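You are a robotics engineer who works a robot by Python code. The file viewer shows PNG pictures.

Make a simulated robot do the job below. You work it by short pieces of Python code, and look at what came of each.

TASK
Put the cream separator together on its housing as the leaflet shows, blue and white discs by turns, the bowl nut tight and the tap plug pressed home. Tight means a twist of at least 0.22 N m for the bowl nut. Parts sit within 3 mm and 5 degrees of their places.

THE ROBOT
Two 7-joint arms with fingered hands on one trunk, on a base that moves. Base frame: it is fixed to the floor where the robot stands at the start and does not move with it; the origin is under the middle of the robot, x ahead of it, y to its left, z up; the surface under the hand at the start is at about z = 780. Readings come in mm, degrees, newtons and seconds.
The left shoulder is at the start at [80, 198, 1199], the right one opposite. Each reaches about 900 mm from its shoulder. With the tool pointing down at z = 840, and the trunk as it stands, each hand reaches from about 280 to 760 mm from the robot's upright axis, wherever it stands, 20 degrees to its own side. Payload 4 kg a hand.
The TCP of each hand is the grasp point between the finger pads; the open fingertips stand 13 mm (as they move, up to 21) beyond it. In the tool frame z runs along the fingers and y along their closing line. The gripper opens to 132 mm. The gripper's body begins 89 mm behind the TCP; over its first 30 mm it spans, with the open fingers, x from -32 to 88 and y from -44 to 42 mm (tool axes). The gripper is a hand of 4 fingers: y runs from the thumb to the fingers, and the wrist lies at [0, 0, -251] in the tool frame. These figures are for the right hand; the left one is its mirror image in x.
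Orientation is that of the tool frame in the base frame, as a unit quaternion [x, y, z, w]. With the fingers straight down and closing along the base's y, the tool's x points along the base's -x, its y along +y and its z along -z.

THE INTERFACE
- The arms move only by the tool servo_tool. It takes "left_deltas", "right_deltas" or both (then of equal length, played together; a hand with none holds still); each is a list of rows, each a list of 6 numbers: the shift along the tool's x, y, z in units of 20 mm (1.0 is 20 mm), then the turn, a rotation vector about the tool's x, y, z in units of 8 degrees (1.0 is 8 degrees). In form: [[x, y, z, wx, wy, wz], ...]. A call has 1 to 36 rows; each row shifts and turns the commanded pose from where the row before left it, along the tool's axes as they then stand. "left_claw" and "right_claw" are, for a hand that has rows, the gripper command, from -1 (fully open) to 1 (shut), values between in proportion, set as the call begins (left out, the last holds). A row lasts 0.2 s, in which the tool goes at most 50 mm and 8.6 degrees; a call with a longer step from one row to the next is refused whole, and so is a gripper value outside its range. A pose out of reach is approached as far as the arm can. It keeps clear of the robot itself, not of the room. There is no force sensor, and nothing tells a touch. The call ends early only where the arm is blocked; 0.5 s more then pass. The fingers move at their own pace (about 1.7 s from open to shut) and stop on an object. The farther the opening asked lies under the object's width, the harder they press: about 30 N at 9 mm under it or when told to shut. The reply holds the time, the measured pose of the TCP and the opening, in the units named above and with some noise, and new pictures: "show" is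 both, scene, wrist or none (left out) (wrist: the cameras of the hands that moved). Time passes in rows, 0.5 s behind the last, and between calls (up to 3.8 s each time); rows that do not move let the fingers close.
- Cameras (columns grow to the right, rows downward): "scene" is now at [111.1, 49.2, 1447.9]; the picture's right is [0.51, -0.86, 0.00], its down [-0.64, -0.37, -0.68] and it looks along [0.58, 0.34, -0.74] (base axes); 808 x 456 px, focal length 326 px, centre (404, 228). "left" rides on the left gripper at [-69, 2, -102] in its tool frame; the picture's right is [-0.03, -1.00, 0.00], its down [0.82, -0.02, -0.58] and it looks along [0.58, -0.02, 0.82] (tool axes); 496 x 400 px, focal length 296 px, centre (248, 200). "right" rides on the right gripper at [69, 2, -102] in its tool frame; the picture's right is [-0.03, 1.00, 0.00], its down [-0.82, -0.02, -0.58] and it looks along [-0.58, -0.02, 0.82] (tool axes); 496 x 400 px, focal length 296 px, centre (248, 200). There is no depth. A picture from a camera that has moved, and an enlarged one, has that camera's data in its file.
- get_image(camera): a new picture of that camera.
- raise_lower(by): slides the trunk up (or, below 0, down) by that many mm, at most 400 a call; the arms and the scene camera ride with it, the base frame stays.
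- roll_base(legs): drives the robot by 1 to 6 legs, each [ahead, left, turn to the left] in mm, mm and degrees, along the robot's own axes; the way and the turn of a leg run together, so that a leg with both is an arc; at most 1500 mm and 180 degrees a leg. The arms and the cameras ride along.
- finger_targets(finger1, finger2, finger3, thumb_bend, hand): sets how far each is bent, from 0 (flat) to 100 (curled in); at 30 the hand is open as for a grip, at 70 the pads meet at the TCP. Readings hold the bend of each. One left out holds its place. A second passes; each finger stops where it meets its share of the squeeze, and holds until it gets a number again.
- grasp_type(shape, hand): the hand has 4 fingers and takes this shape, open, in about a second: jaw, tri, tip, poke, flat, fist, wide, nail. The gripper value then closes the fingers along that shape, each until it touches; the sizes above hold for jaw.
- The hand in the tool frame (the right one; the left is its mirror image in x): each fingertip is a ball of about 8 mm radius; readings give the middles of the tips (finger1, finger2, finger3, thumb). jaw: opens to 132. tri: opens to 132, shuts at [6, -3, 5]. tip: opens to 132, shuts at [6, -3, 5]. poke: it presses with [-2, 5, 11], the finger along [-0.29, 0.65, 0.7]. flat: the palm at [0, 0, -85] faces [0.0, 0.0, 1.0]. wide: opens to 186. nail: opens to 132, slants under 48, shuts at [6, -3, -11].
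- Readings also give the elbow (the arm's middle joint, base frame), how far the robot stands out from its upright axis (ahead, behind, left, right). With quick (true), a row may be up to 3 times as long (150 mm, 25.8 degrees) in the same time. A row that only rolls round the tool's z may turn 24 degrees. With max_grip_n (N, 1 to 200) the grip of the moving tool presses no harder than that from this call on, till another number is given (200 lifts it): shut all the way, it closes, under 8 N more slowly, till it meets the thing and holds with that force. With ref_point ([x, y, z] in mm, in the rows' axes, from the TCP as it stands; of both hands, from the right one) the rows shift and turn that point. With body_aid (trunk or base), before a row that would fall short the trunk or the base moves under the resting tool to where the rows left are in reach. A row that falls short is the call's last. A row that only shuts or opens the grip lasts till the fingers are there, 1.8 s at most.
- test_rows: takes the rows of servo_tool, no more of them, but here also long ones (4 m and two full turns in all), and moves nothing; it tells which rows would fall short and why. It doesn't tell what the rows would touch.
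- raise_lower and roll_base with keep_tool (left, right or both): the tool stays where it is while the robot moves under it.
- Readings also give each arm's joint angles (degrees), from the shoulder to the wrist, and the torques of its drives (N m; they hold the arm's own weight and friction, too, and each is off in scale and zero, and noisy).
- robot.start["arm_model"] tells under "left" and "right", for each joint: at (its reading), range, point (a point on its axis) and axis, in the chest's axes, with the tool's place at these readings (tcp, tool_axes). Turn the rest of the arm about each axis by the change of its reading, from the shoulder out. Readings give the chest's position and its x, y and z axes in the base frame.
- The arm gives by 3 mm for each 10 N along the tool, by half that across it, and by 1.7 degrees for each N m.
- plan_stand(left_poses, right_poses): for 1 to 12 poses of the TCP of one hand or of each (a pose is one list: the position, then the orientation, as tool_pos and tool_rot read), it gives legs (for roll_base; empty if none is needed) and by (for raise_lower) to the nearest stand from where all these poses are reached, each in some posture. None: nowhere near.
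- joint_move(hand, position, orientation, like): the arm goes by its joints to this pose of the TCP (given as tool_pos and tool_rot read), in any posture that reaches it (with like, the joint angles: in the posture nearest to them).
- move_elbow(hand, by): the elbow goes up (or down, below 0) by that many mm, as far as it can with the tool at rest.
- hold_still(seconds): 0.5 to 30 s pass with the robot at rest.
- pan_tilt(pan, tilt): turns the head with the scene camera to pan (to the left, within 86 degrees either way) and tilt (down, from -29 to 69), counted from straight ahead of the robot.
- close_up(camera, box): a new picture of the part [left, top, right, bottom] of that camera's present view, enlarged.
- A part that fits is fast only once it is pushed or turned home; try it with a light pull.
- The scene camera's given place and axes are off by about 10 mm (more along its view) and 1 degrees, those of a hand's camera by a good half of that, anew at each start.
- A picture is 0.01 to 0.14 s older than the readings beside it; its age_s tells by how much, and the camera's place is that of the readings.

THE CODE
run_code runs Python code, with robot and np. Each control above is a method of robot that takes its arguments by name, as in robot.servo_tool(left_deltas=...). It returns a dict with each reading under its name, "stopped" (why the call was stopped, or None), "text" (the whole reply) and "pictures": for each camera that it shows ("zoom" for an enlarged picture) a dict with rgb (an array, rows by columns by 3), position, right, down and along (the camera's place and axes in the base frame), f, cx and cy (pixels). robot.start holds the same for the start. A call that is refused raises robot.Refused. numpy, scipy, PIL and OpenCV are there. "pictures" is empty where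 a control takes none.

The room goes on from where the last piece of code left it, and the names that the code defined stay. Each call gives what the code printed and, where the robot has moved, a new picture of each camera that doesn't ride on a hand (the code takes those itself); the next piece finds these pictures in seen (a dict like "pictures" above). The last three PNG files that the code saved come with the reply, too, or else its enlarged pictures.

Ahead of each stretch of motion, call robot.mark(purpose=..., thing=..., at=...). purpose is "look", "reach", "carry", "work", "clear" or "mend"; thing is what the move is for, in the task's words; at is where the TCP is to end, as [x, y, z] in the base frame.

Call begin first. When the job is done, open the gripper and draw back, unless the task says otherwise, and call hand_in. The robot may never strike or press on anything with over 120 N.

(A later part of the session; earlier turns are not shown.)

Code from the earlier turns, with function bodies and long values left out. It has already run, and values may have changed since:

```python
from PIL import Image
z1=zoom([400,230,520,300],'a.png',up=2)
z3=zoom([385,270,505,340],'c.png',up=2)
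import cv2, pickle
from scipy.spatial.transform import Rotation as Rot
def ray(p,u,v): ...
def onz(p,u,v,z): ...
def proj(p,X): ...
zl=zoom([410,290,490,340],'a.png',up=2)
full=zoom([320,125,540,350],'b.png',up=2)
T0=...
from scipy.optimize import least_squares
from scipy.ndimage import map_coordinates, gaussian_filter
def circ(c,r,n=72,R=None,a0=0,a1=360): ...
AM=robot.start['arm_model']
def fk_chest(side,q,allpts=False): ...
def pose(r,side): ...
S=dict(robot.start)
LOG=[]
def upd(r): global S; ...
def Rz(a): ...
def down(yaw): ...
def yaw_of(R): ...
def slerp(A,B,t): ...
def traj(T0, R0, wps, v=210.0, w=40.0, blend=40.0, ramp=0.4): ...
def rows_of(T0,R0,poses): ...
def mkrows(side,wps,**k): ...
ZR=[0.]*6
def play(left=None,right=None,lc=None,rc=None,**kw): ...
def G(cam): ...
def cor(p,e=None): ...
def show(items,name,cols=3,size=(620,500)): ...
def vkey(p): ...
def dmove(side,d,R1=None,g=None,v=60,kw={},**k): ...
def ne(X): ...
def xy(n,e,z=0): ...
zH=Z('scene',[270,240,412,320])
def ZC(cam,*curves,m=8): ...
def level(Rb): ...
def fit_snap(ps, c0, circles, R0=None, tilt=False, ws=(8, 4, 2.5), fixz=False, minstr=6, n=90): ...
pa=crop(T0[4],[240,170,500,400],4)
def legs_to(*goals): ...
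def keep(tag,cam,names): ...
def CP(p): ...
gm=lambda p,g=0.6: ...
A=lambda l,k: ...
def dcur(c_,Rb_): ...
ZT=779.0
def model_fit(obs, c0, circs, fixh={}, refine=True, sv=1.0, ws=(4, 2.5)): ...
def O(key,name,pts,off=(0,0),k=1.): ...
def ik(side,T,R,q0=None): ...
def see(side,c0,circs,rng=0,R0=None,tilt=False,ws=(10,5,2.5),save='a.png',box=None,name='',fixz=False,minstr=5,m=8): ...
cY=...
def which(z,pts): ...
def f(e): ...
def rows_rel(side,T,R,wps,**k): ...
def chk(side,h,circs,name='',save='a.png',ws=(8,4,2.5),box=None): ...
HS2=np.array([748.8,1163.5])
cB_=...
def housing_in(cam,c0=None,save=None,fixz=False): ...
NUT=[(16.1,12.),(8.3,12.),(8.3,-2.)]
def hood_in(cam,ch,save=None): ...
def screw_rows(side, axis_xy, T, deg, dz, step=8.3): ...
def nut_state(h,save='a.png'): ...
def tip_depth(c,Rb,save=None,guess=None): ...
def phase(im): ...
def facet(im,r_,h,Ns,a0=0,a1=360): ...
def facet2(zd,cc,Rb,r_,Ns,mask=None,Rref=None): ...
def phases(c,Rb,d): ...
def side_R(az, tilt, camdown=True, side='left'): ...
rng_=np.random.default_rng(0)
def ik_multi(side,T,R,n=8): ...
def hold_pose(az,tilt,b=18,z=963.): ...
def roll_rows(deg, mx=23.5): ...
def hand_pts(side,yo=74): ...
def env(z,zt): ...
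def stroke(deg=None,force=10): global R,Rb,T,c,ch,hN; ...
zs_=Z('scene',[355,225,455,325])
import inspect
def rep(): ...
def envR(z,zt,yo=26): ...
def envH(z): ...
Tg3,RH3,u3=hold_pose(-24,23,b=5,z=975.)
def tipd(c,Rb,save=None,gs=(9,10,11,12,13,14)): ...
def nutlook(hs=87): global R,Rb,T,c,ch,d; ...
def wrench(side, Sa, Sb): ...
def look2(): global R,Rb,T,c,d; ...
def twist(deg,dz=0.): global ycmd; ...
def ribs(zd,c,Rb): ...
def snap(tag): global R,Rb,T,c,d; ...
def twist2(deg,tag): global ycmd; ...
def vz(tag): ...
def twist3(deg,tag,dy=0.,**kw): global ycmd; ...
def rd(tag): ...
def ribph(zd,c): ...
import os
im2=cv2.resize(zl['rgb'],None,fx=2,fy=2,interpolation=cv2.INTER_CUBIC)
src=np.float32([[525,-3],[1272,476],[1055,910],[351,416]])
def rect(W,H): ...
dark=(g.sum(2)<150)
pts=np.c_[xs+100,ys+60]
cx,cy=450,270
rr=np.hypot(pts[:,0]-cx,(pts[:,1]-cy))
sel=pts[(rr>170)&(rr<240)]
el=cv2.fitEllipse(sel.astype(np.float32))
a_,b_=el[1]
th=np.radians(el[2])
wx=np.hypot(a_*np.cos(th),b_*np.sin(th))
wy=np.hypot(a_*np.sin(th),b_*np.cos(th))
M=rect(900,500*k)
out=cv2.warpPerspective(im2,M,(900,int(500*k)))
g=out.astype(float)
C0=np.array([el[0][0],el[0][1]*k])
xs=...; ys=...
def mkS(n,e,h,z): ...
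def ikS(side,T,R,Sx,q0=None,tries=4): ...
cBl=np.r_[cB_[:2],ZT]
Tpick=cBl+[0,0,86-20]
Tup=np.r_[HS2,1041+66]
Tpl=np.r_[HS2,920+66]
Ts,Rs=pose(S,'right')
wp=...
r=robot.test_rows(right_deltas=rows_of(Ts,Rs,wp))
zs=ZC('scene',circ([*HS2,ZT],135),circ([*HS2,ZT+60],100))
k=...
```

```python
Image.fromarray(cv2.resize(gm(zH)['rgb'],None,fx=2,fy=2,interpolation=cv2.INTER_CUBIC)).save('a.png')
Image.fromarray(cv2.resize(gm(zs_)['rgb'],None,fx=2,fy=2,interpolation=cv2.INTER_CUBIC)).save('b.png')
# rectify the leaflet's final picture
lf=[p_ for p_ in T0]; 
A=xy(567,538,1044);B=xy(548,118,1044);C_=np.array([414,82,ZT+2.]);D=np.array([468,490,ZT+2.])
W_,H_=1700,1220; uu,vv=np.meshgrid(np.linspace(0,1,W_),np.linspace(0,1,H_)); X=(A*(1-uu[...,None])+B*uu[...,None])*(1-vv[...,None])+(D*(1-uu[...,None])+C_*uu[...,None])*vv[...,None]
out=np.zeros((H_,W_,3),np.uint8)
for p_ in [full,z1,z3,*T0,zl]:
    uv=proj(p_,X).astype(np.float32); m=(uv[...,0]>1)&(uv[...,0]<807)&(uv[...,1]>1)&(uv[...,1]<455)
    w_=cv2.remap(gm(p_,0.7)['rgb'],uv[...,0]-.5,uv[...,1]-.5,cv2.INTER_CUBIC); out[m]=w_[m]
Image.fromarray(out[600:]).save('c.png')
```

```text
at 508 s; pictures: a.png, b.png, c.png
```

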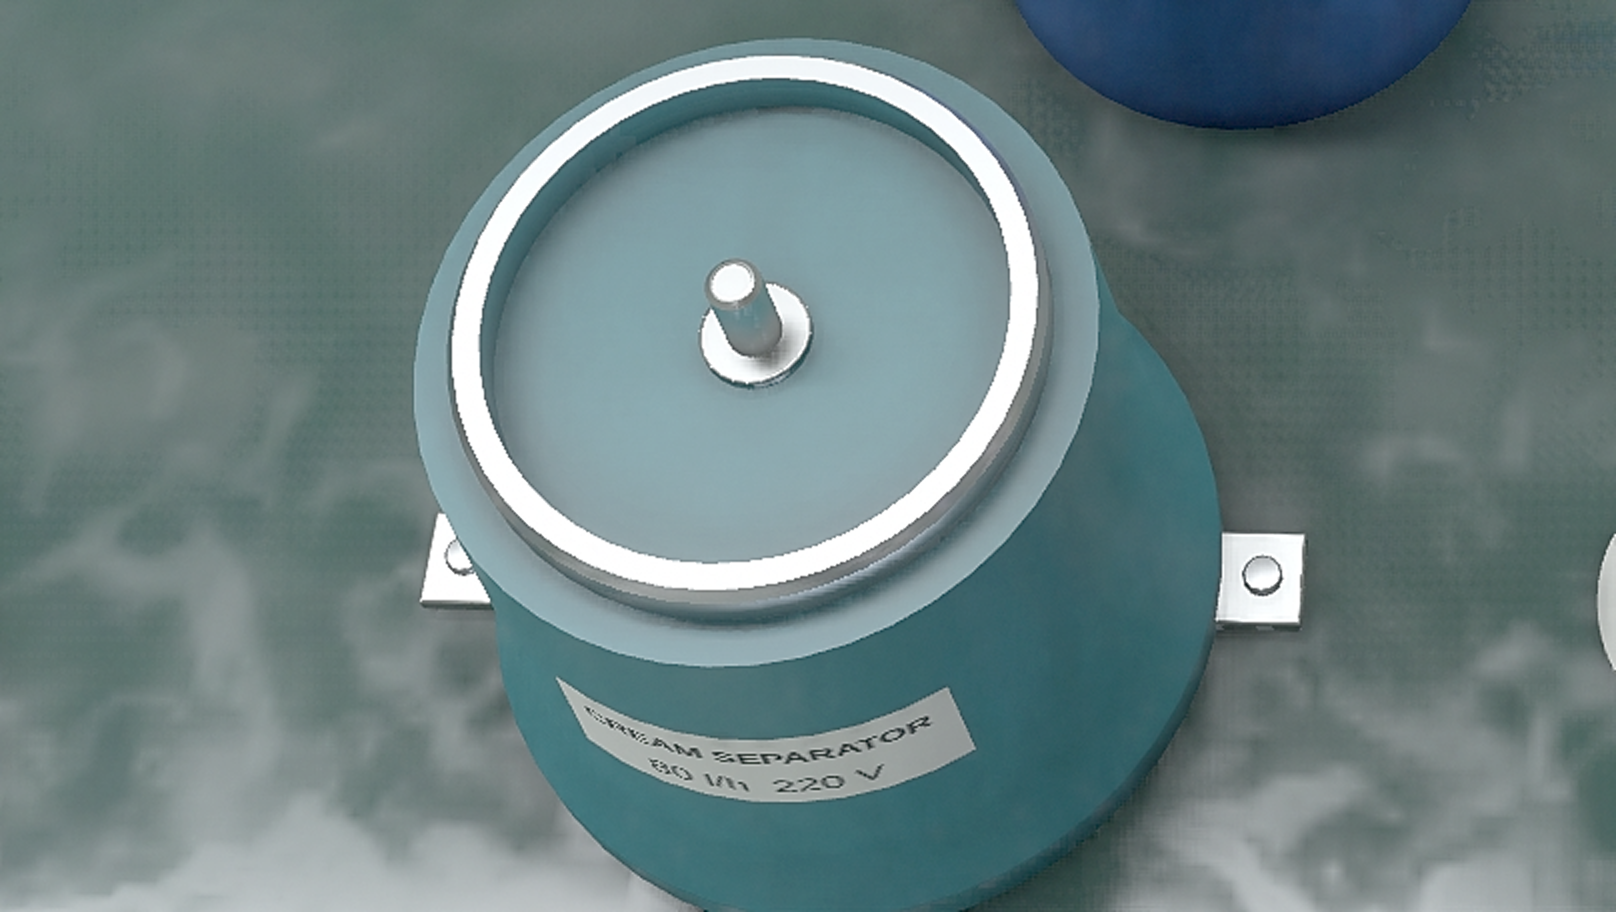

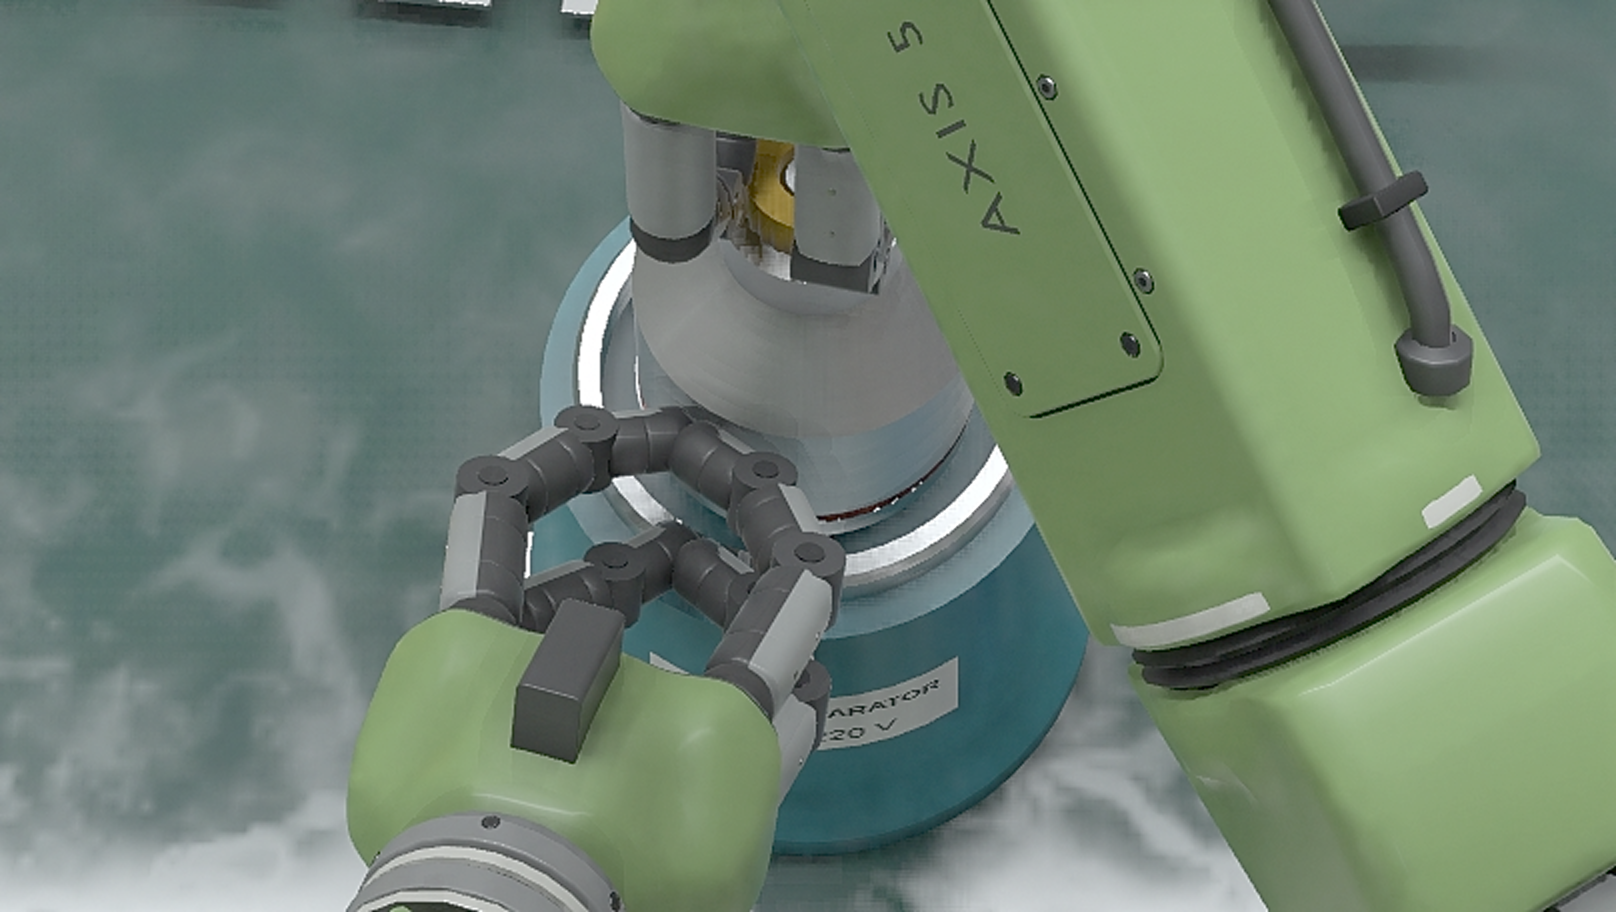

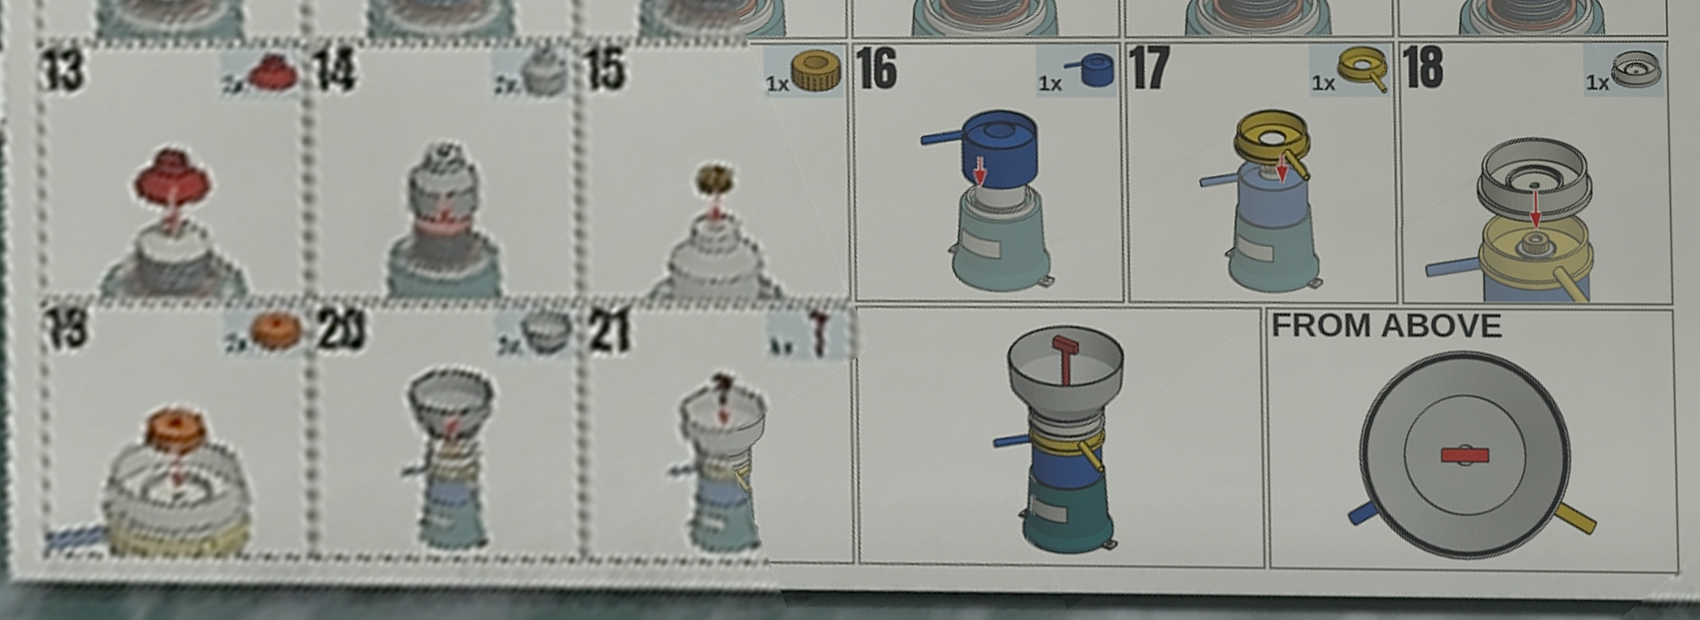

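```python
q=CP(zH); P_=[onz(q,u_/2,v_/2,ZT+4) for u_,v_ in ((421,601),(1301,624),(439,514),(1306,534),(462,553),(1262,574))]
for a,b in ((0,1),(2,3)): d_=P_[a]-P_[b]; print('tab line %.2f'%np.degrees(np.arctan2(d_[1],d_[0])),np.linalg.norm(d_).round(1))
print('centre',np.mean(P_[:4],0))
# label ends
for u_,v_ in ((556,677),(949,687)):
    o,d_=ray(q,u_/2,v_/2); a=d_[:2]@d_[:2]; b=2*(o[:2]-HS2)@d_[:2]; cc=(o[:2]-HS2)@(o[:2]-HS2)-76.**2; t_=(-b-np.sqrt(b*b-4*a*cc))/2/a; X=o+d_*t_; print('label',np.degrees(np.arctan2(*(X[:2]-HS2)[::-1]))%360,X[2])
for st in ((166,1240,0,1433),(226,1180,0,1433),(240,1170,0,1433),(255,1150,0,1433),(290,1100,0,1433)):
    Sx=mkS(*st); print(st)
    for nm,T_,y_ in (('pick',Tpick,-99),('pick',Tpick,-54),('up',Tup,113.7),('pl',Tpl,113.7)): print('   ',nm,y_,ikS('right',T_,down(y_),Sx,tries=1 if nm=='pick' else 2,q0=None if nm=='pick' else [-29,-10,67,60,109,150,-50]))
```

```text
tab line 81.33 215.2
tab line 81.47 214.8
centre [ 747.9 1163.1  783. ]
label 137.7034394253131 879.0853707677846
label 205.28635951113418 878.7062265204446
(166, 1240, 0, 1433)
    pick -99 (array([-11.,  58., -12.,  21., 159.,  76., 172.]), 10.6)
    pick -54 (array([-11.,  59., -12.,  19., 159.,  75., 128.]), 10.4)
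    up 113.7 (array([-28., -14.,  88.,  42., 112., 157., -69.]), 0.0)
    pl 113.7 (array([-28., -15.,  69.,  49., 133., 130., -49.]), 0.0)
(226, 1180, 0, 1433)
    pick -99 (array([-19.,  43., -12.,  49., 151.,  96., 172.]), 2.0)
    pick -54 (array([-19.,  39.,  -2.,  42., 151.,  95., 128.]), 0.0)
    up 113.7 (array([-40., -19.,  90.,  46., 110., 160., -61.]), 0.0)
    pl 113.7 (array([-40., -19.,  70.,  53., 132., 131., -38.]), 0.0)
(240, 1170, 0, 1433)
    pick -99 (array([-20.,  40., -12.,  54., 150.,  99., 172.]), 2.6)
    pick -54 (array([-20.,  35.,  -2.,  47., 150.,  98., 128.]), 0.0)
    up 113.7 (array([-42., -20.,  90.,  47., 109., 160., -59.]), 0.0)
    pl 113.7 (array([-42., -20.,  71.,  53., 132., 132., -36.]), 0.0)
(255, 1150, 0, 1433)
    pick -99 (array([-22.,  38., -12.,  58., 149., 102., 172.]), 7.4)
    pick -54 (array([-23.,  34.,  -1.,  50., 149., 100., 130.]), 0.0)
    up 113.7 (array([-46., -19.,  90.,  46., 110., 160., -55.]), 0.0)
    pl 113.7 (array([-46., -19.,  70.,  53., 132., 131., -32.]), 0.0)
(290, 1100, 0, 1433)
    pick -99 (array([-28.,  36., -12.,  63., 149., 106., 172.]), 22.5)
    pick -54 (array([-30.,  31.,  -1.,  54., 148., 102., 136.]), 0.0)
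    up 113.7 (array([-54., -15.,  88.,  43., 112., 157., -44.]), 0.0)
    pl 113.7 (array([-54., -15.,  69.,  49., 133., 130., -23.]), 0.0)
at 508 s; pictures: none, as the robot has not moved
```

```python
HY=-8.6; AB=HY+120; AY=HY-120
cYl=np.r_[cY[:2],ZT]; print(cYl,ne(cYl))
Typ=cYl+[0,0,27]; Tyu=np.r_[HS2,1043+27]; Tyl=np.r_[HS2,996+27]
rgL=np.array(AM['left']['range'],float)
def marg(q,side): 
    rg=np.array(AM[side]['range'],float); return int(np.min(np.minimum(q-rg[:,0],rg[:,1]-q)))
q0L=[-20,-30,-60,60,-110,-150,0]
print(S['left_joint angles'],[ (L_['t'],L_['left_joint angles'],L_['left_tool_pos'],round(yaw_of(pose(L_,'left')[1]))) for L_ in LOG if 340<L_['t']<378][-3:])
for st in ((290,1540,0,1360),(290,1500,-10,1380),(280,1480,-20,1400),(290,1520,-20,1400)):
    Sx=mkS(*st); print(st)
    for y_ in (163.8,-16.2):
        q1,e1=ikS('left',Typ,down(y_),Sx,q0=[20,40,0,50,120,140,0],tries=3); q2,e2=ikS('left',Tyu,down(y_+67.6),Sx,q0=q1,tries=3); q3,e3=ikS('left',Tyl,down(y_+67.6),Sx,q0=q2,tries=2)
        print('   ',y_,q1,e1,q2,e2,q3,e3)
```

```text
[1111.5 1640.   779. ] [ 924.8 1752.1]
[-41.2, -31.2, 7.7, 112.1, 125.1, 36.7, 131.1] [(370.6, [15.9, -21.8, 87.5, 46.9, 116.9, 148.8, 59.1], [802.7, 1471.4, 1072.5], -140), (371.8, [15.9, -21.7, 87.4, 46.9, 116.9, 148.8, 59.2], [802.2, 1471.5, 1072.7], -140), (377.7, [-46.8, -46.7, 26.2, 112.7, 129.6, 51.9, 121.4], [694.4, 1184.3, 977.0], 156)]
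(290, 1540, 0, 1360)
    163.8 [  2.  45.  -3.  37. 151.  96.  49.] 0.0 [-64.  31.  54.  27. 121. 147. 152.] 0.0 [-64.  31.  40.  40. 122. 145. 154.] 0.0
    -16.2 [   2.   45.   -2.   37.  151.   96. -131.] 0.0 [-64.  31.  58.  21. 125. 142. -24.] 0.0 [-64.  28.  52.  26. 129. 136. -19.] 0.0
(290, 1500, -10, 1380)
    163.8 [ 18.  37.  -1.  46. 150.  99.  42.] 0.0 [-54.   8.  77.  28. 119. 149. 151.] 0.0 [-54.   7.  64.  40. 122. 145. 154.] 0.0
    -16.2 [  18.   36.    1.   45.  150.   99. -138.] 0.0 [-54.   8.  80.  24. 122. 145. -26.] 0.0 [-54.   5.  74.  28. 128. 137. -20.] 0.0
(280, 1480, -20, 1400)
    163.8 [ 33.  35.  -1.  46. 151.  96.  38.] 0.0 [-44.  -7.  82.  39. 116. 153. 147.] 0.0 [-44.  -7.  71.  48. 122. 146. 153.] 0.0
    -16.2 [  33.   35.   -0.   45.  151.   96. -142.] 0.0 [-44.  -8.  84.  37. 118. 151. -31.] 0.0 [-44.  -9.  78.  40. 126. 140. -22.] 0.0
(290, 1520, -20, 1400)
    163.8 [ 29.  30.  -1.  54. 149. 100.  40.] 0.0 [-47.   3.  75.  35. 119. 149. 154.] 0.0 [-47.   4.  60.  48. 121. 147. 156.] 0.0
    -16.2 [  29.   30.    1.   53.  149.  100. -139.] 0.0 [-47.   2.  80.  29. 123. 144. -22.] 0.0 [-47.   0.  74.  32. 130. 135. -16.] 0.0
at 508 s; pictures: none, as the robot has not moved
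```

```python
Tl,Rl=pose(S,'left'); Tr,Rr=pose(S,'right')
wl=[(Tl-u3*65+[0,0,22],Rl,110),(np.array([690,1330,1055.]),slerp(Rl,down(150),0.55)),(np.array([770,1520,1075.]),down(150))]
rowsL=[ZR]*3+mkrows('left',wl)
wr=[(Tr+[0,0,32],Rr,90),(np.array([830,1128,1075.]),down(-65),120)]
rowsR=[ZR]*2+mkrows('right',wr)
r=robot.test_rows(left_deltas=rowsL,right_deltas=rowsR); print(len(rowsL),len(rowsR),r['text'][:300])
if 'every row' in r['text']:
    robot.mark(purpose='clear',thing='hood and bowl nut',at=[770.,1520.,1075.])
    r=play(left=rowsL,right=rowsR,lc=-1,rc=-1,max_grip_n=15)
    rep()
    robot.mark(purpose='reach',thing='blue spout',at=[float(x) for x in Tpick])
    upd(robot.grasp_type(shape='wide',hand='right'))
    r=upd(robot.roll_base(legs=legs_to((235,1175,0))))
    rep(); print(S['robot x, y, heading'],ne(np.r_[S['robot x, y, heading'][:2],0]),S['right_joint angles'],S['left_joint angles'])
    show([(G('left'),[],[]),(G('right'),[],[])],'b.png',cols=2,size=(744,600))
```

```text
Traceback (most recent call last):
  File "code257", line 6, in <module>
    r=robot.test_rows(left_deltas=rowsL,right_deltas=rowsR); print(len(rowsL),len(rowsR),r['text'][:300])
Refused: give rows for one hand, or as many for the one as for the other
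at 508 s; pictures: none, as the robot has not moved
```

```python
def tst(left=None,right=None):
    n=max(len(left or []),len(right or [])); a={}
    k=int(np.ceil(n/36))
    for nm,rw in (('left',left),('right',right)):
        if rw is None: continue
        rw=rw+[ZR]*(n-len(rw))
        if k>1:
            T_,R_=pose(S,nm); ps=[]; p,Q=T_.copy(),R_.copy()
            for i,x in enumerate(rw):
                p=p+Q@np.array(x[:3])*20; Q=Q@Rot.from_rotvec(np.radians(np.array(x[3:])*8)).as_matrix()
                if (i+1)%k==0 or i==n-1: ps.append((p.copy(),Q.copy()))
            rw=rows_of(T_,R_,ps)
        a[nm+'_deltas']=rw
    t=robot.test_rows(**a)['text']; ok='every row' in t; print(n,'rows:',t.split('\n')[0][:400]); return ok
if tst(rowsL,rowsR):
    robot.mark(purpose='clear',thing='hood and bowl nut',at=[770.,1520.,1075.])
    r=play(left=rowsL,right=rowsR,lc=-1,rc=-1,max_grip_n=15)
    rep()
    robot.mark(purpose='reach',thing='blue spout',at=[float(x) for x in Tpick])
    upd(robot.grasp_type(shape='wide',hand='right'))
    r=upd(robot.roll_base(legs=legs_to((235,1175,0))))
    rep(); print(S['robot x, y, heading'],ne(np.r_[S['robot x, y, heading'][:2],0]),S['right_joint angles'],S['left_joint angles'])
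    show([(G('left'),[],[]),(G('right'),[],[])],'b.png',cols=2,size=(744,600))
```

```text
18 rows: every row is in reach
t 514.2 R [829.4, 1127.8, 1075.5] gap 131.0 q7 111.0 tq [-1.89, 16.93, 17.83, 7.53, -0.17, 0.14, -0.16] [[18.0, 74.1, 5.4], [-18.1, 74.2, 4.4], [-18.2, -74.0, 5.0], [18.1, -73.7, 4.7]]
   L [774.8, 1517.7, 1068.5] 131.7 [[-16.9, 74.7, 5.4], [18.4, 74.0, 5.4], [18.6, -73.7, 5.0], [-17.8, -73.8, 4.7]] [0.55, 12.9, 9.3, 5.13, -0.05, -0.08, -0.37] [304.0, 1214.1, 1432.6]
t 516.9 R [896.8, 1057.1, 1073.2] gap 185.9 q7 111.0 tq [-2.28, 16.7, 17.92, 8.5, -0.05, 0.25, -0.23] [[18.2, 102.1, -11.9], [-17.7, 101.4, -12.9], [-17.9, -102.9, -12.1], [17.7, -101.8, -13.7]]
   L [840.6, 1446.8, 1066.4] 131.7 [[-16.9, 74.7, 5.4], [18.4, 74.0, 5.4], [18.6, -73.7, 5.0], [-17.8, -73.8, 4.7]] [1.05, 11.85, 9.53, 5.33, -0.07, -0.04, -0.4] [370.2, 1137.7, 1431.3]
[363.7, 1142.5, -6.7] [ 236.1 1175.5] [-21.2, 6.5, 65.9, 39.1, 121.6, 145.8, 111.0] [24.5, -23.6, 83.6, 54.5, 116.0, 152.6, -21.4]
at 517 s; pictures: scene, b.png
```

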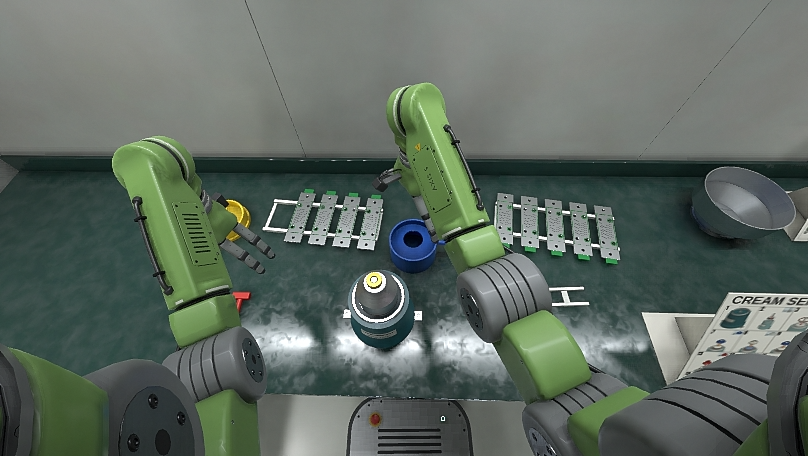

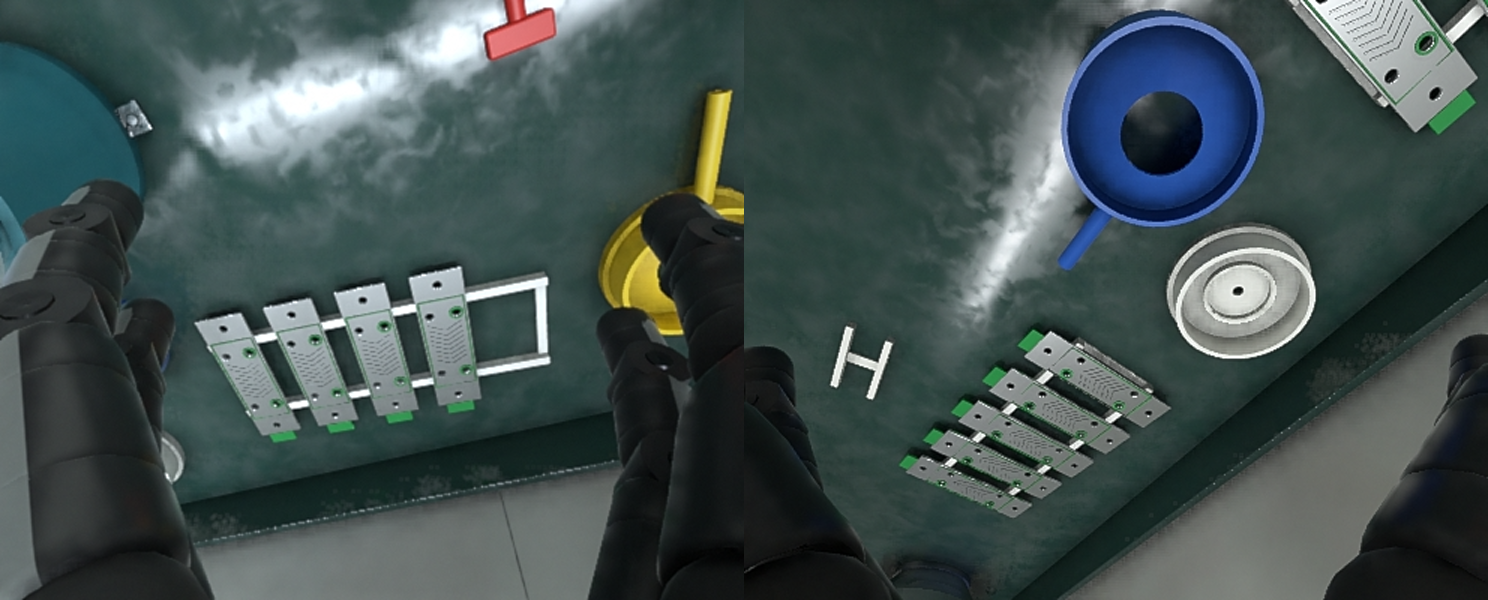

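```python
BSP=[(67.9,86),(63.8,86),(27.8,87)]
cb,Rb,T,R=see('right',cBl,BSP,rng=6,name='blue',ws=(8,4,2.5),save='a.png')
def pipe_dir(p,cen,a0,r0,r1,h0,h1,col,R_=np.eye(3),save=None):
    # direction of a pipe from its colour mask: centre line across its width
    q=cor(p); im=p['rgb'].astype(float); out=[]; pts=[]
    for r_ in np.linspace(r0,r1,12):
        h=h0+(h1-h0)*(r_-r0)/(r1-r0); s=np.linspace(-22,22,177); a=np.radians(a0)
        X=cen+(np.c_[r_*np.cos(a)-s*np.sin(a),r_*np.sin(a)+s*np.cos(a),h+0*s])@R_.T; uv=proj(q,X)
        v=np.stack([map_coordinates(im[...,k],[uv[:,1]-.5,uv[:,0]-.5],order=1) for k in range(3)],1); m=col(v)
        if m.sum()>8 and not m[0] and not m[-1]: out.append((r_,s[m].mean(),np.ptp(s[m]))); pts+=[uv[m][0],uv[m][-1]]
    if save: show([(p,[np.array(pts)],[])],save,size=(744,600))
    out=np.array(out); an=a0+np.degrees(np.arctan2(out[:,1],out[:,0])); print('pipe',np.round(an,1),'width %.1f'%np.median(out[:,2])); return float(np.median(an[-5:]))
isblue=lambda v:(v[:,2]>1.45*v[:,1])&(v[:,2]>25)
isyel=lambda v:(v[:,0]>1.9*v[:,2])&(v[:,1]>1.6*v[:,2])&(v[:,0]>30)
ud=lambda a:np.array([np.cos(np.radians(a)),np.sin(np.radians(a)),0])
zp=ZC('right',circ(cb+ud(-99)*115+[0,0,58],45)); ab0=pipe_dir(zp,cb,-99,92,135,62,57,isblue,save='b.png')
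keep('r5','right',['cham']); keep('l5','left',['plug','ysp','flo']); keep('s5','scene',['tank','cham'])
zs=ZC('scene',circ([*HS2,ZT],125),circ([*HS2,1035],40)); Image.fromarray(cv2.resize(gm(zs)['rgb'],None,fx=2,fy=2,interpolation=cv2.INTER_CUBIC)).save('c.png')
```

```text
blue [ 928.2 1055.3  778.2] err 0.12 n 270 in tool [-17.1  30.5 293. ] tilt [0. 0.]
pipe [-98.2 -98.3 -98.4 -98.4 -98.6 -98.6 -98.8 -98.8 -98.8 -98.9 -98.9 -98.9] width 15.0
at 517 s; pictures: a.png, b.png, c.png
```

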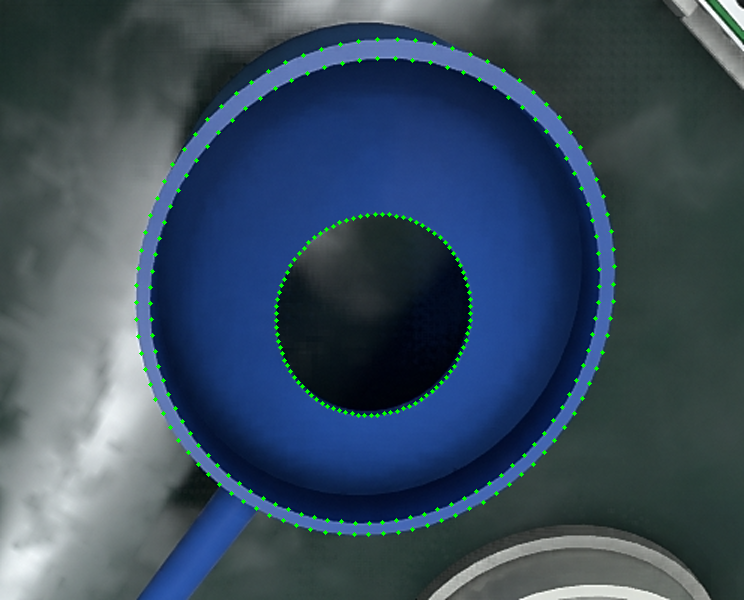

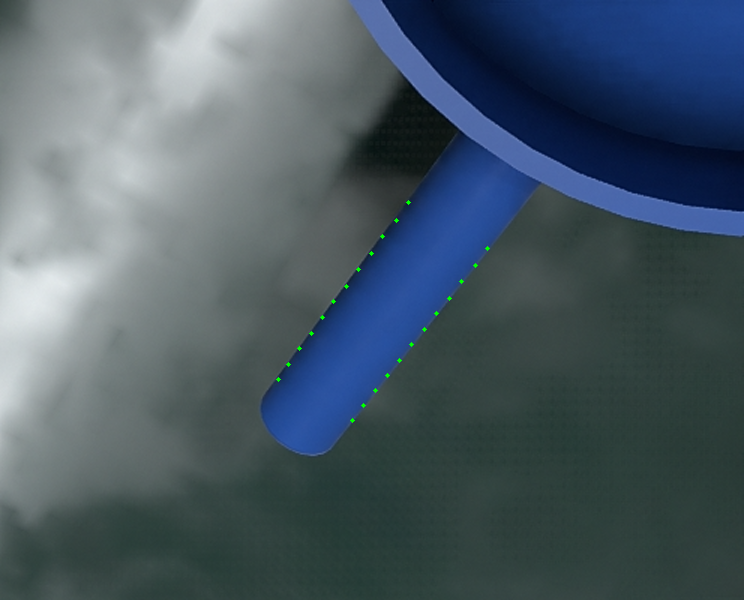

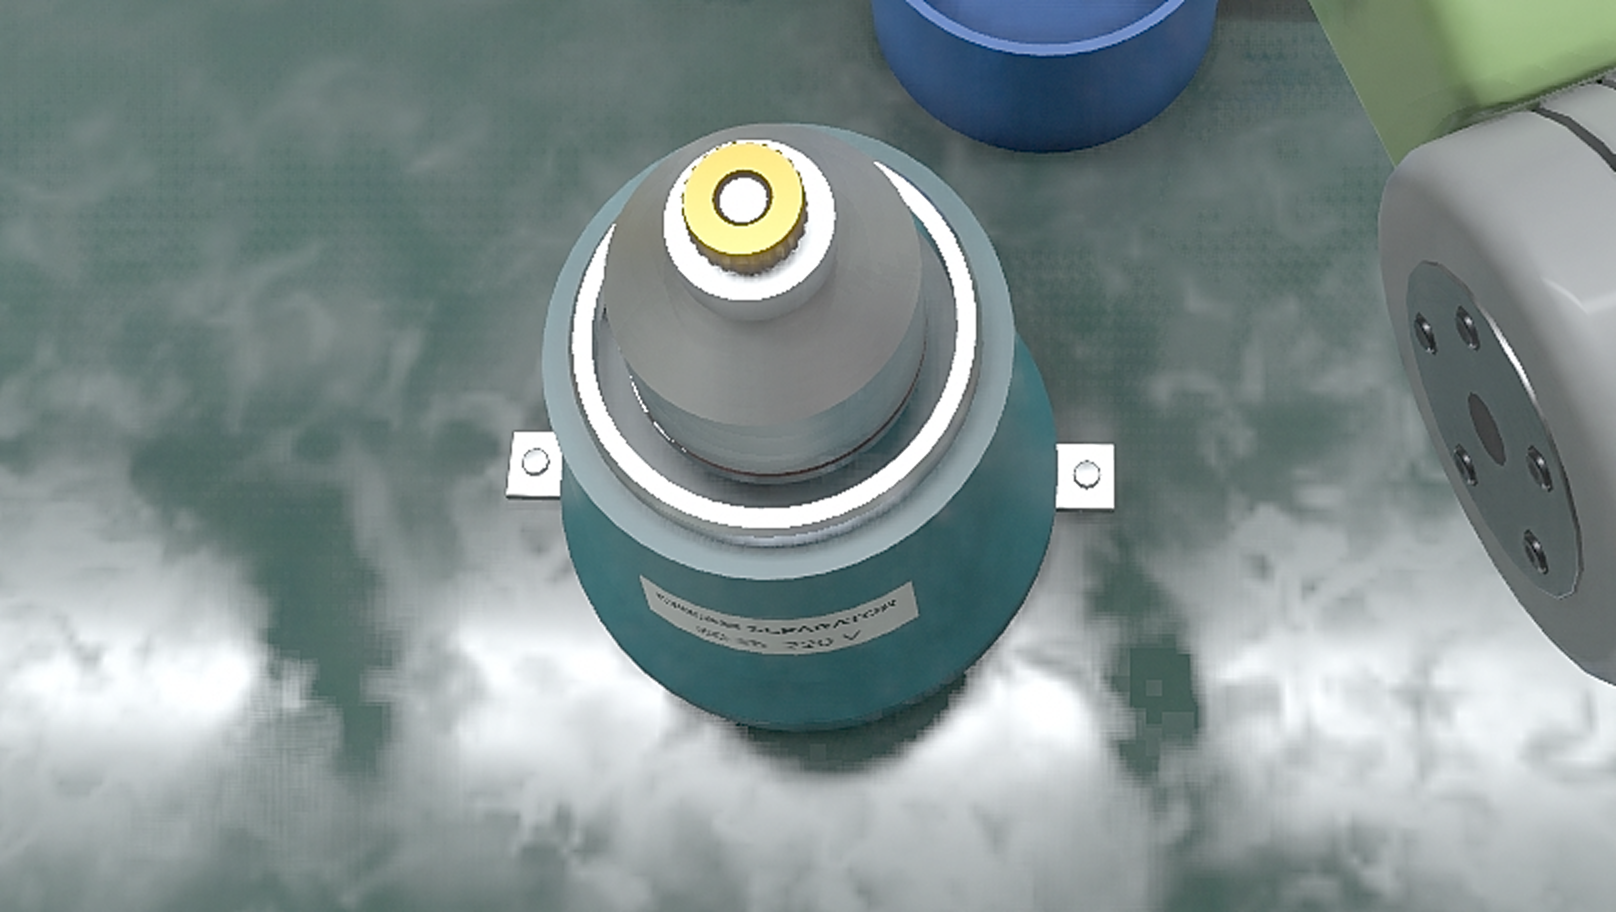

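```python
q=cor(zs); P_=[onz(q,u_/2,v_/2,ZT+4) for u_,v_ in ((507,496),(1114,508),(512,431),(1114,444))]
for a,b in ((0,1),(2,3)): d_=P_[a]-P_[b]; print('tab line %.2f'%np.degrees(np.arctan2(d_[1],d_[0])),np.linalg.norm(d_).round(1))
print(np.mean(P_,0))
clw=lambda g:float(np.clip(1-2*g/186.,-1,1))
Tpick=np.r_[cb[:2],ZT+86-19]
rowsR=rows_rel('right',T,R,[(Tpick+[0,0,75],down(-65)),(Tpick,down(-65),90)])
if tst(right=rowsR):
    robot.mark(purpose='reach',thing='blue spout',at=[float(x) for x in Tpick])
    r=play(right=rowsR,rc=clw(158)); rep()
    cb,Rb,T,R=see('right',np.r_[cb[:2],ZT],BSP,rng=4,name='blue',ws=(8,4,2.5),save='a.png',box=[0,0,496,400])
```

```text
tab line 81.52 214.6
tab line 81.37 215.8
[ 749.3 1162.2  783. ]
10 rows: every row is in reach
t 519.8 R [925.9, 1058.4, 850.9] gap 156.0 q7 139.5 tq [-1.51, 19.56, 17.17, 7.34, -0.06, 0.23, -0.27] [[17.6, 86.4, -2.0], [-18.5, 87.4, -2.0], [-18.0, -86.9, -2.8], [17.5, -86.3, -3.5]]
   L [837.2, 1450.0, 1067.1] 131.7 [[-16.9, 74.7, 5.4], [18.4, 74.0, 5.4], [18.6, -73.7, 5.0], [-17.8, -73.8, 4.7]] [0.74, 11.46, 9.58, 5.3, -0.14, -0.03, -0.4] [366.1, 1143.5, 1431.8]
blue [ 926.9 1055.9  778.3] err 0.14 n 258 in tool [-3.3  0.5 72. ] tilt [0. 0.]
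at 520 s; pictures: scene, a.png
```

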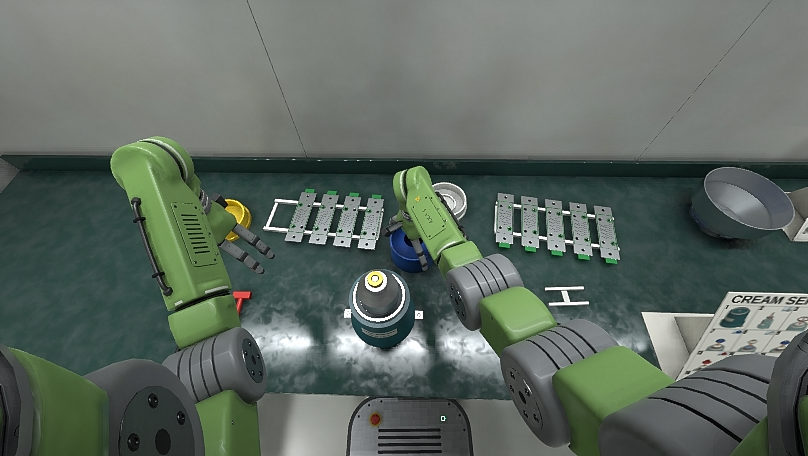

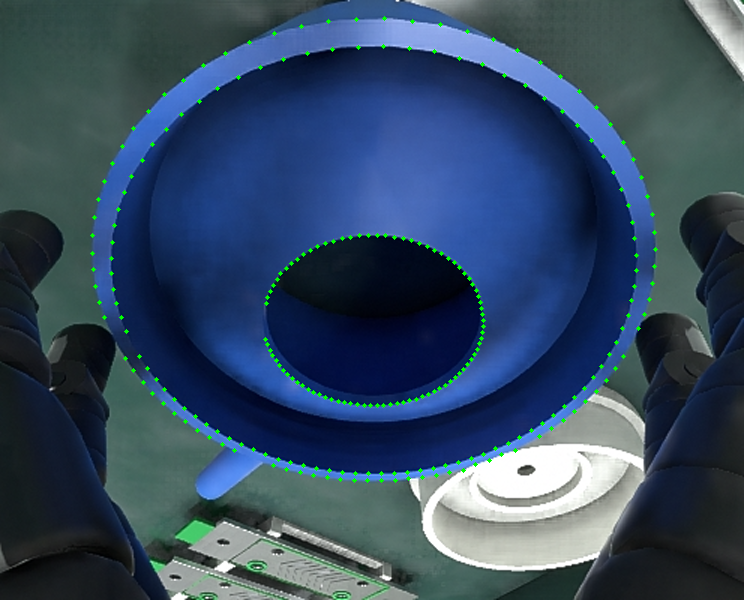

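```python
v=R.T@(cb-T); dv=np.array([v[0],v[1],v[2]-66.])
r=play(right=[[*(float(x) for x in dv*k/20),0,0,0] for k in (0.6,0.4)]+[ZR,ZR],rc=clw(119),max_grip_n=16); rep()
cb,Rb,T,R=see('right',np.r_[cb[:2],ZT],BSP,rng=4,name='blue',ws=(8,4,2.5),save='a.png',box=[0,0,496,400],tilt=True); hb=(R.T@(cb-T),R.T@Rb)
```

```text
t 521.1 R [928.1, 1056.3, 848.1] gap 126.8 q7 139.7 tq [-0.33, 16.6, 13.61, 5.6, -0.42, -0.08, -0.22] [[18.0, 71.5, 5.7], [-17.8, 70.8, 5.8], [-18.1, -72.7, 3.9], [18.5, -73.4, 4.0]]
   L [835.3, 1450.8, 1068.0] 131.7 [[-16.9, 74.7, 5.4], [18.4, 74.0, 5.4], [18.6, -73.7, 5.0], [-17.8, -73.8, 4.7]] [0.43, 13.1, 9.3, 4.92, -0.12, -0.02, -0.39] [364.4, 1144.6, 1432.6]
blue [ 927.5 1055.8  777.7] err 0.13 n 242 in tool [ 0.8 -1.5 69. ] tilt [ 0.1 -0.1]
at 521 s; pictures: scene, a.png
```

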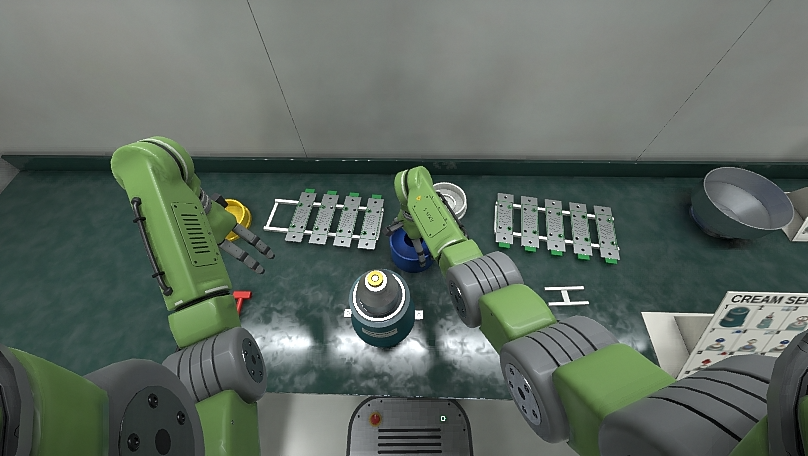

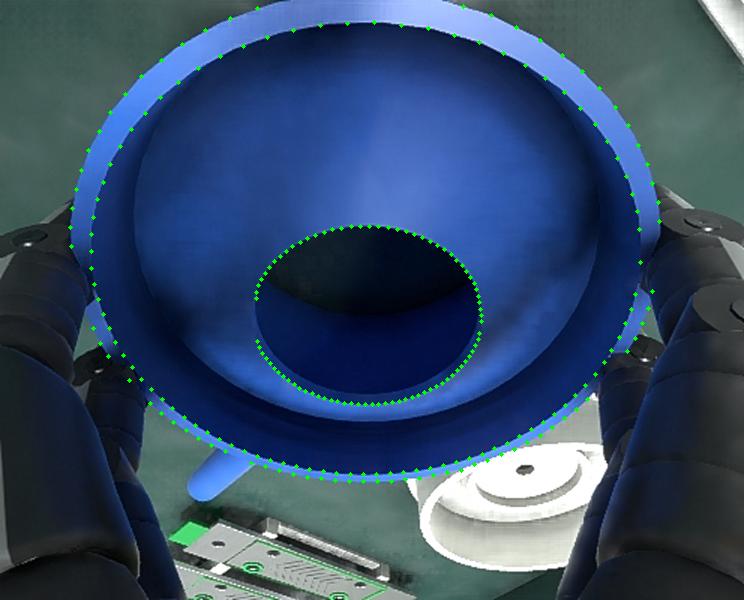

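```python
robot.mark(purpose='carry',thing='blue spout',at=[*map(float,HS2),989.])
r=dmove('right',[0,0,40],v=60); rep()
hb,cb,Rb,T,R,ok=chk('right',hb,BSP,'blue',box=[0,0,496,400],ws=(14,7,4,2.5))
```

```text
t 522.7 R [929.1, 1054.5, 885.1] gap 125.5 q7 135.2 tq [-2.09, 21.08, 18.65, 9.0, 0.0, 0.18, -0.22] [[18.0, 71.5, 5.7], [-17.8, 70.8, 5.8], [-18.2, -72.1, 4.5], [18.9, -71.6, 4.0]]
   L [837.1, 1451.0, 1066.9] 131.7 [[-16.9, 74.7, 5.4], [18.4, 74.0, 5.4], [18.6, -73.7, 5.0], [-17.8, -73.8, 4.7]] [0.75, 11.84, 9.4, 5.29, -0.07, -0.06, -0.38] [366.0, 1142.3, 1432.7]
blue [ 925.2 1055.8  815.8] err 0.15 n 242 in tool [ 1.1 -1.1 69.2] tilt [ 0.6 -0.2]
   moved in hand [0.3 0.4 0.1]
at 523 s; pictures: scene, a.png
```

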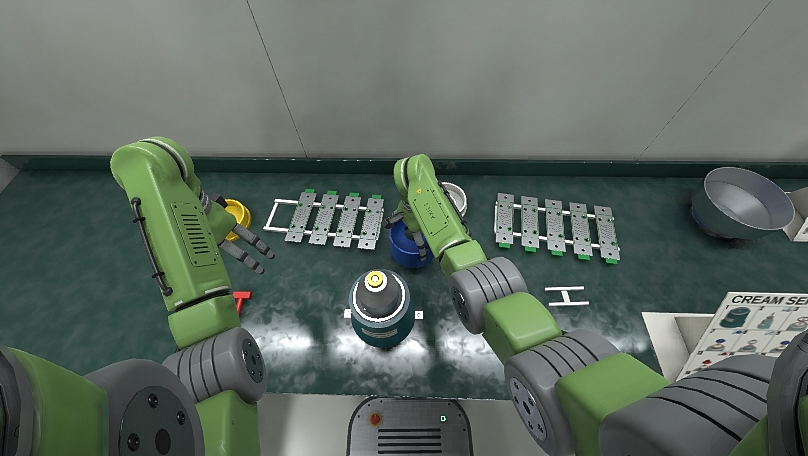

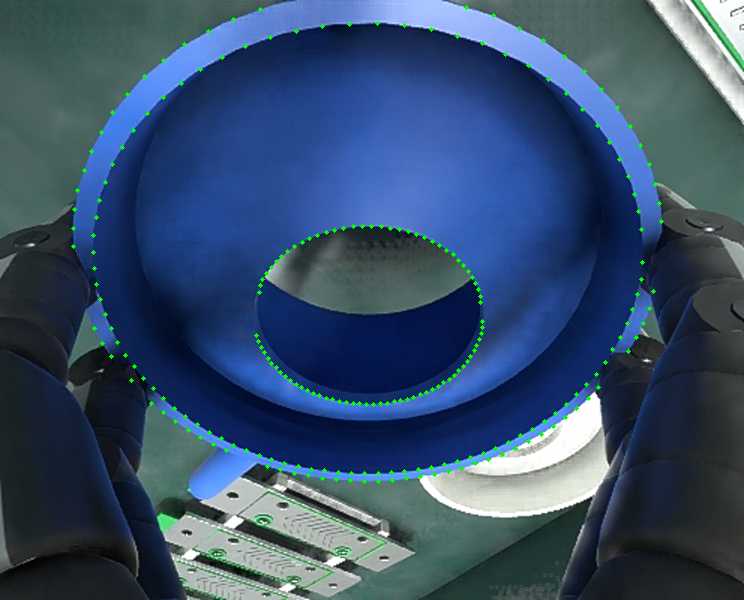

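```python
def place_pose(h,c_goal,dyaw,Rb_now,R_now):
    # tool pose that puts the held part (h = pose in the tool) level at c_goal, turned by dyaw from now
    Rg=Rz(dyaw)@level(Rb_now)@R_now; return np.array(c_goal,float)-Rg@h[0],Rg
zp=ZC('right',circ(cb+ud(-99)*118+[0,0,58],35)); 
pipe_in_tool=-98.9-(-65.0)
y_now=yaw_of(R); dy=AB-(y_now+pipe_in_tool); print(y_now,dy)
Tg_,Rg_=place_pose(hb,[*HS2,941.],dy,Rb,R); print(Tg_)
R1=Rz(dy*0.5)@R; R2=Rz(dy*0.93)@level(Rb)@R
wp=[(np.r_[T[0]-12,T[1]+8,1046+69+6],R1),(np.r_[Tg_[:2],1046+69+4],R2),(np.r_[Tg_[:2],1046+69-25],Rg_,80),(Tg_,Rg_,90)]
rowsR=rows_rel('right',T,R,wp,blend=25.,w=42.)
Ts,Rs=pose(S,'right'); ps=traj(T,R,wp,blend=25.,w=42.)
print([(round(np.linalg.norm(p_[:2]-HS2)),round(p_[2]-69)) for p_,_ in ps])
if tst(right=rowsR):
    robot.mark(purpose='carry',thing='blue spout',at=[float(x) for x in Tg_-[0,0,21]])
    r=play(right=rowsR); rep()
    hb,cb,Rb,T,R,ok=chk('right',hb,BSP,'blue',box=[0,0,496,400],ws=(14,7,4,2.5))
```

```text
-65.0128266810097 210.3128266810097
[ 748.2 1163.3 1010.2]
[(208, 821), (207, 834), (206, 853), (205, 872), (203, 890), (202, 909), (201, 927), (200, 946), (199, 964), (198, 983), (197, 1001), (196, 1020), (193, 1037), (185, 1048), (171, 1052), (153, 1052), (136, 1051), (118, 1051), (100, 1051), (83, 1051), (65, 1051), (47, 1050), (29, 1050), (12, 1050), (1, 1044), (1, 1029), (1, 1012), (1, 994), (1, 977), (1, 959), (1, 946), (1, 941)]
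32 rows: every row is in reach
t 529.6 R [749.4, 1163.7, 1010.2] gap 126.1 q7 -74.5 tq [-2.28, 11.55, 19.9, 9.23, -0.16, 0.19, -0.13] [[18.0, 72.7, 3.9], [-17.8, 72.3, 3.1], [-17.7, -70.0, 4.8], [18.8, -71.1, 5.1]]
   L [837.1, 1451.1, 1066.9] 131.7 [[-16.9, 74.7, 5.4], [18.4, 74.0, 5.4], [18.6, -73.7, 5.0], [-17.8, -73.8, 4.7]] [0.41, 12.36, 9.33, 5.1, -0.1, -0.04, -0.42] [365.4, 1141.9, 1425.0]
blue [ 748.4 1161.1  939.6] err 0.15 n 235 in tool [ 1.   1.  69.9] tilt [0.7 0.7]
   moved in hand [-0.1  2.1  0.7]
at 530 s; pictures: scene, a.png
```

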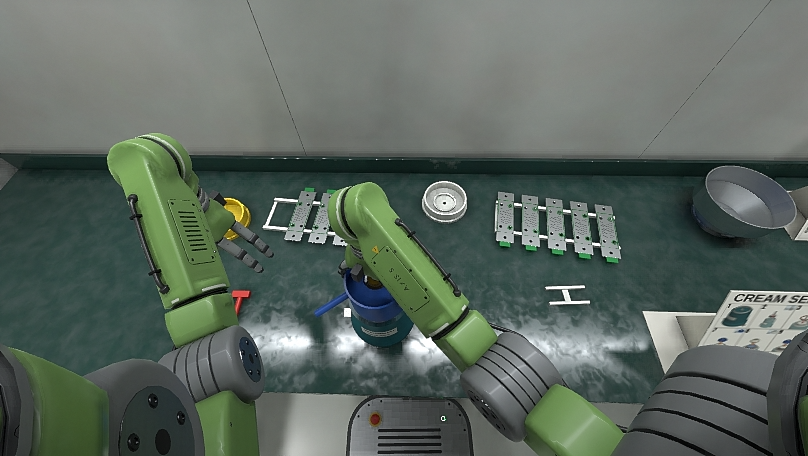

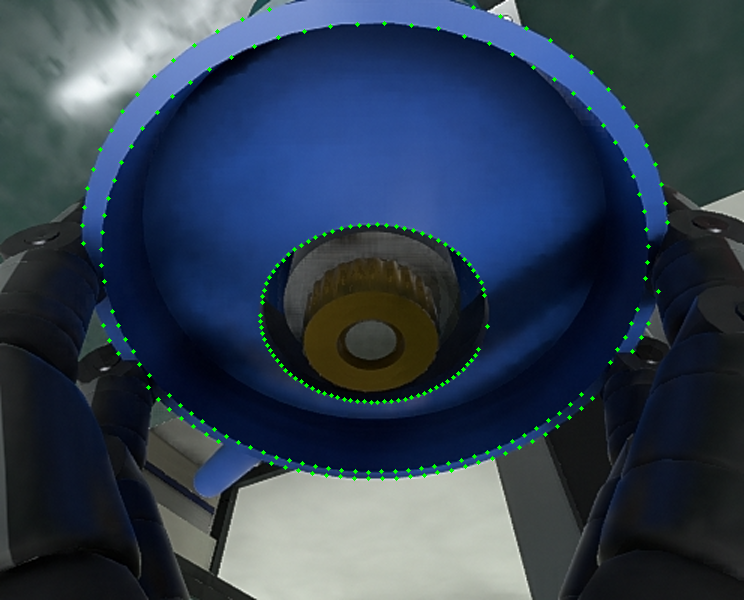

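```python
cn,_,T,R=see('right',[*HS2,1019.],NUT[:2],rng=4,name='nut',ws=(10,5,2.5),save='a.png',minstr=3)
cb,Rb,T,R=see('right',cb,BSP,R0=Rb,tilt=True,name='blue',box=[0,0,496,400],save=None,ws=(5,2.5))
print('bottom - nut axis',(cb-cn)[:2].round(1),'hole - nut',(cb+Rb[:,2]*87-cn)[:2].round(1),'bottom z by nut',round(cb[2]-cn[2]+1019,1))
zs=ZC('scene',circ(cb+[0,0,86],70),circ(cb+ud(AB)*120+[0,0,56],35),circ([*HS2,900],80))
cs,_,e,g=fit_snap(zs,cb,[(67.9,86),(63.8,86)],ws=(14,7,3),minstr=4,fixz=True); print('scene: blue',cs,e)
a1=pipe_dir(zs,cs,AB,92,135,62,57,isblue,save='b.png'); print(a1,AB)
```

```text
nut [ 748.3 1164.  1019.2] err 0.21 n 163 in tool [-1.8 -0.  -9.7] tilt [0. 0.]
blue [ 748.4 1161.1  939.6] err 0.15 n 237 in tool [ 1.   1.  69.9] tilt [0.7 0.7]
bottom - nut axis [ 0.1 -2.9] hole - nut [ 1.2 -1.8] bottom z by nut 939.4
scene: blue [ 749.9 1162.   939.6] 0.2666991239140701
pipe [110.6 110.8 110.9 111.1 111.2 111.3 111.4 111.6 111.6 111.7 111.8 111.9] width 15.5
111.73787326787921 111.4
at 530 s; pictures: a.png, b.png
```

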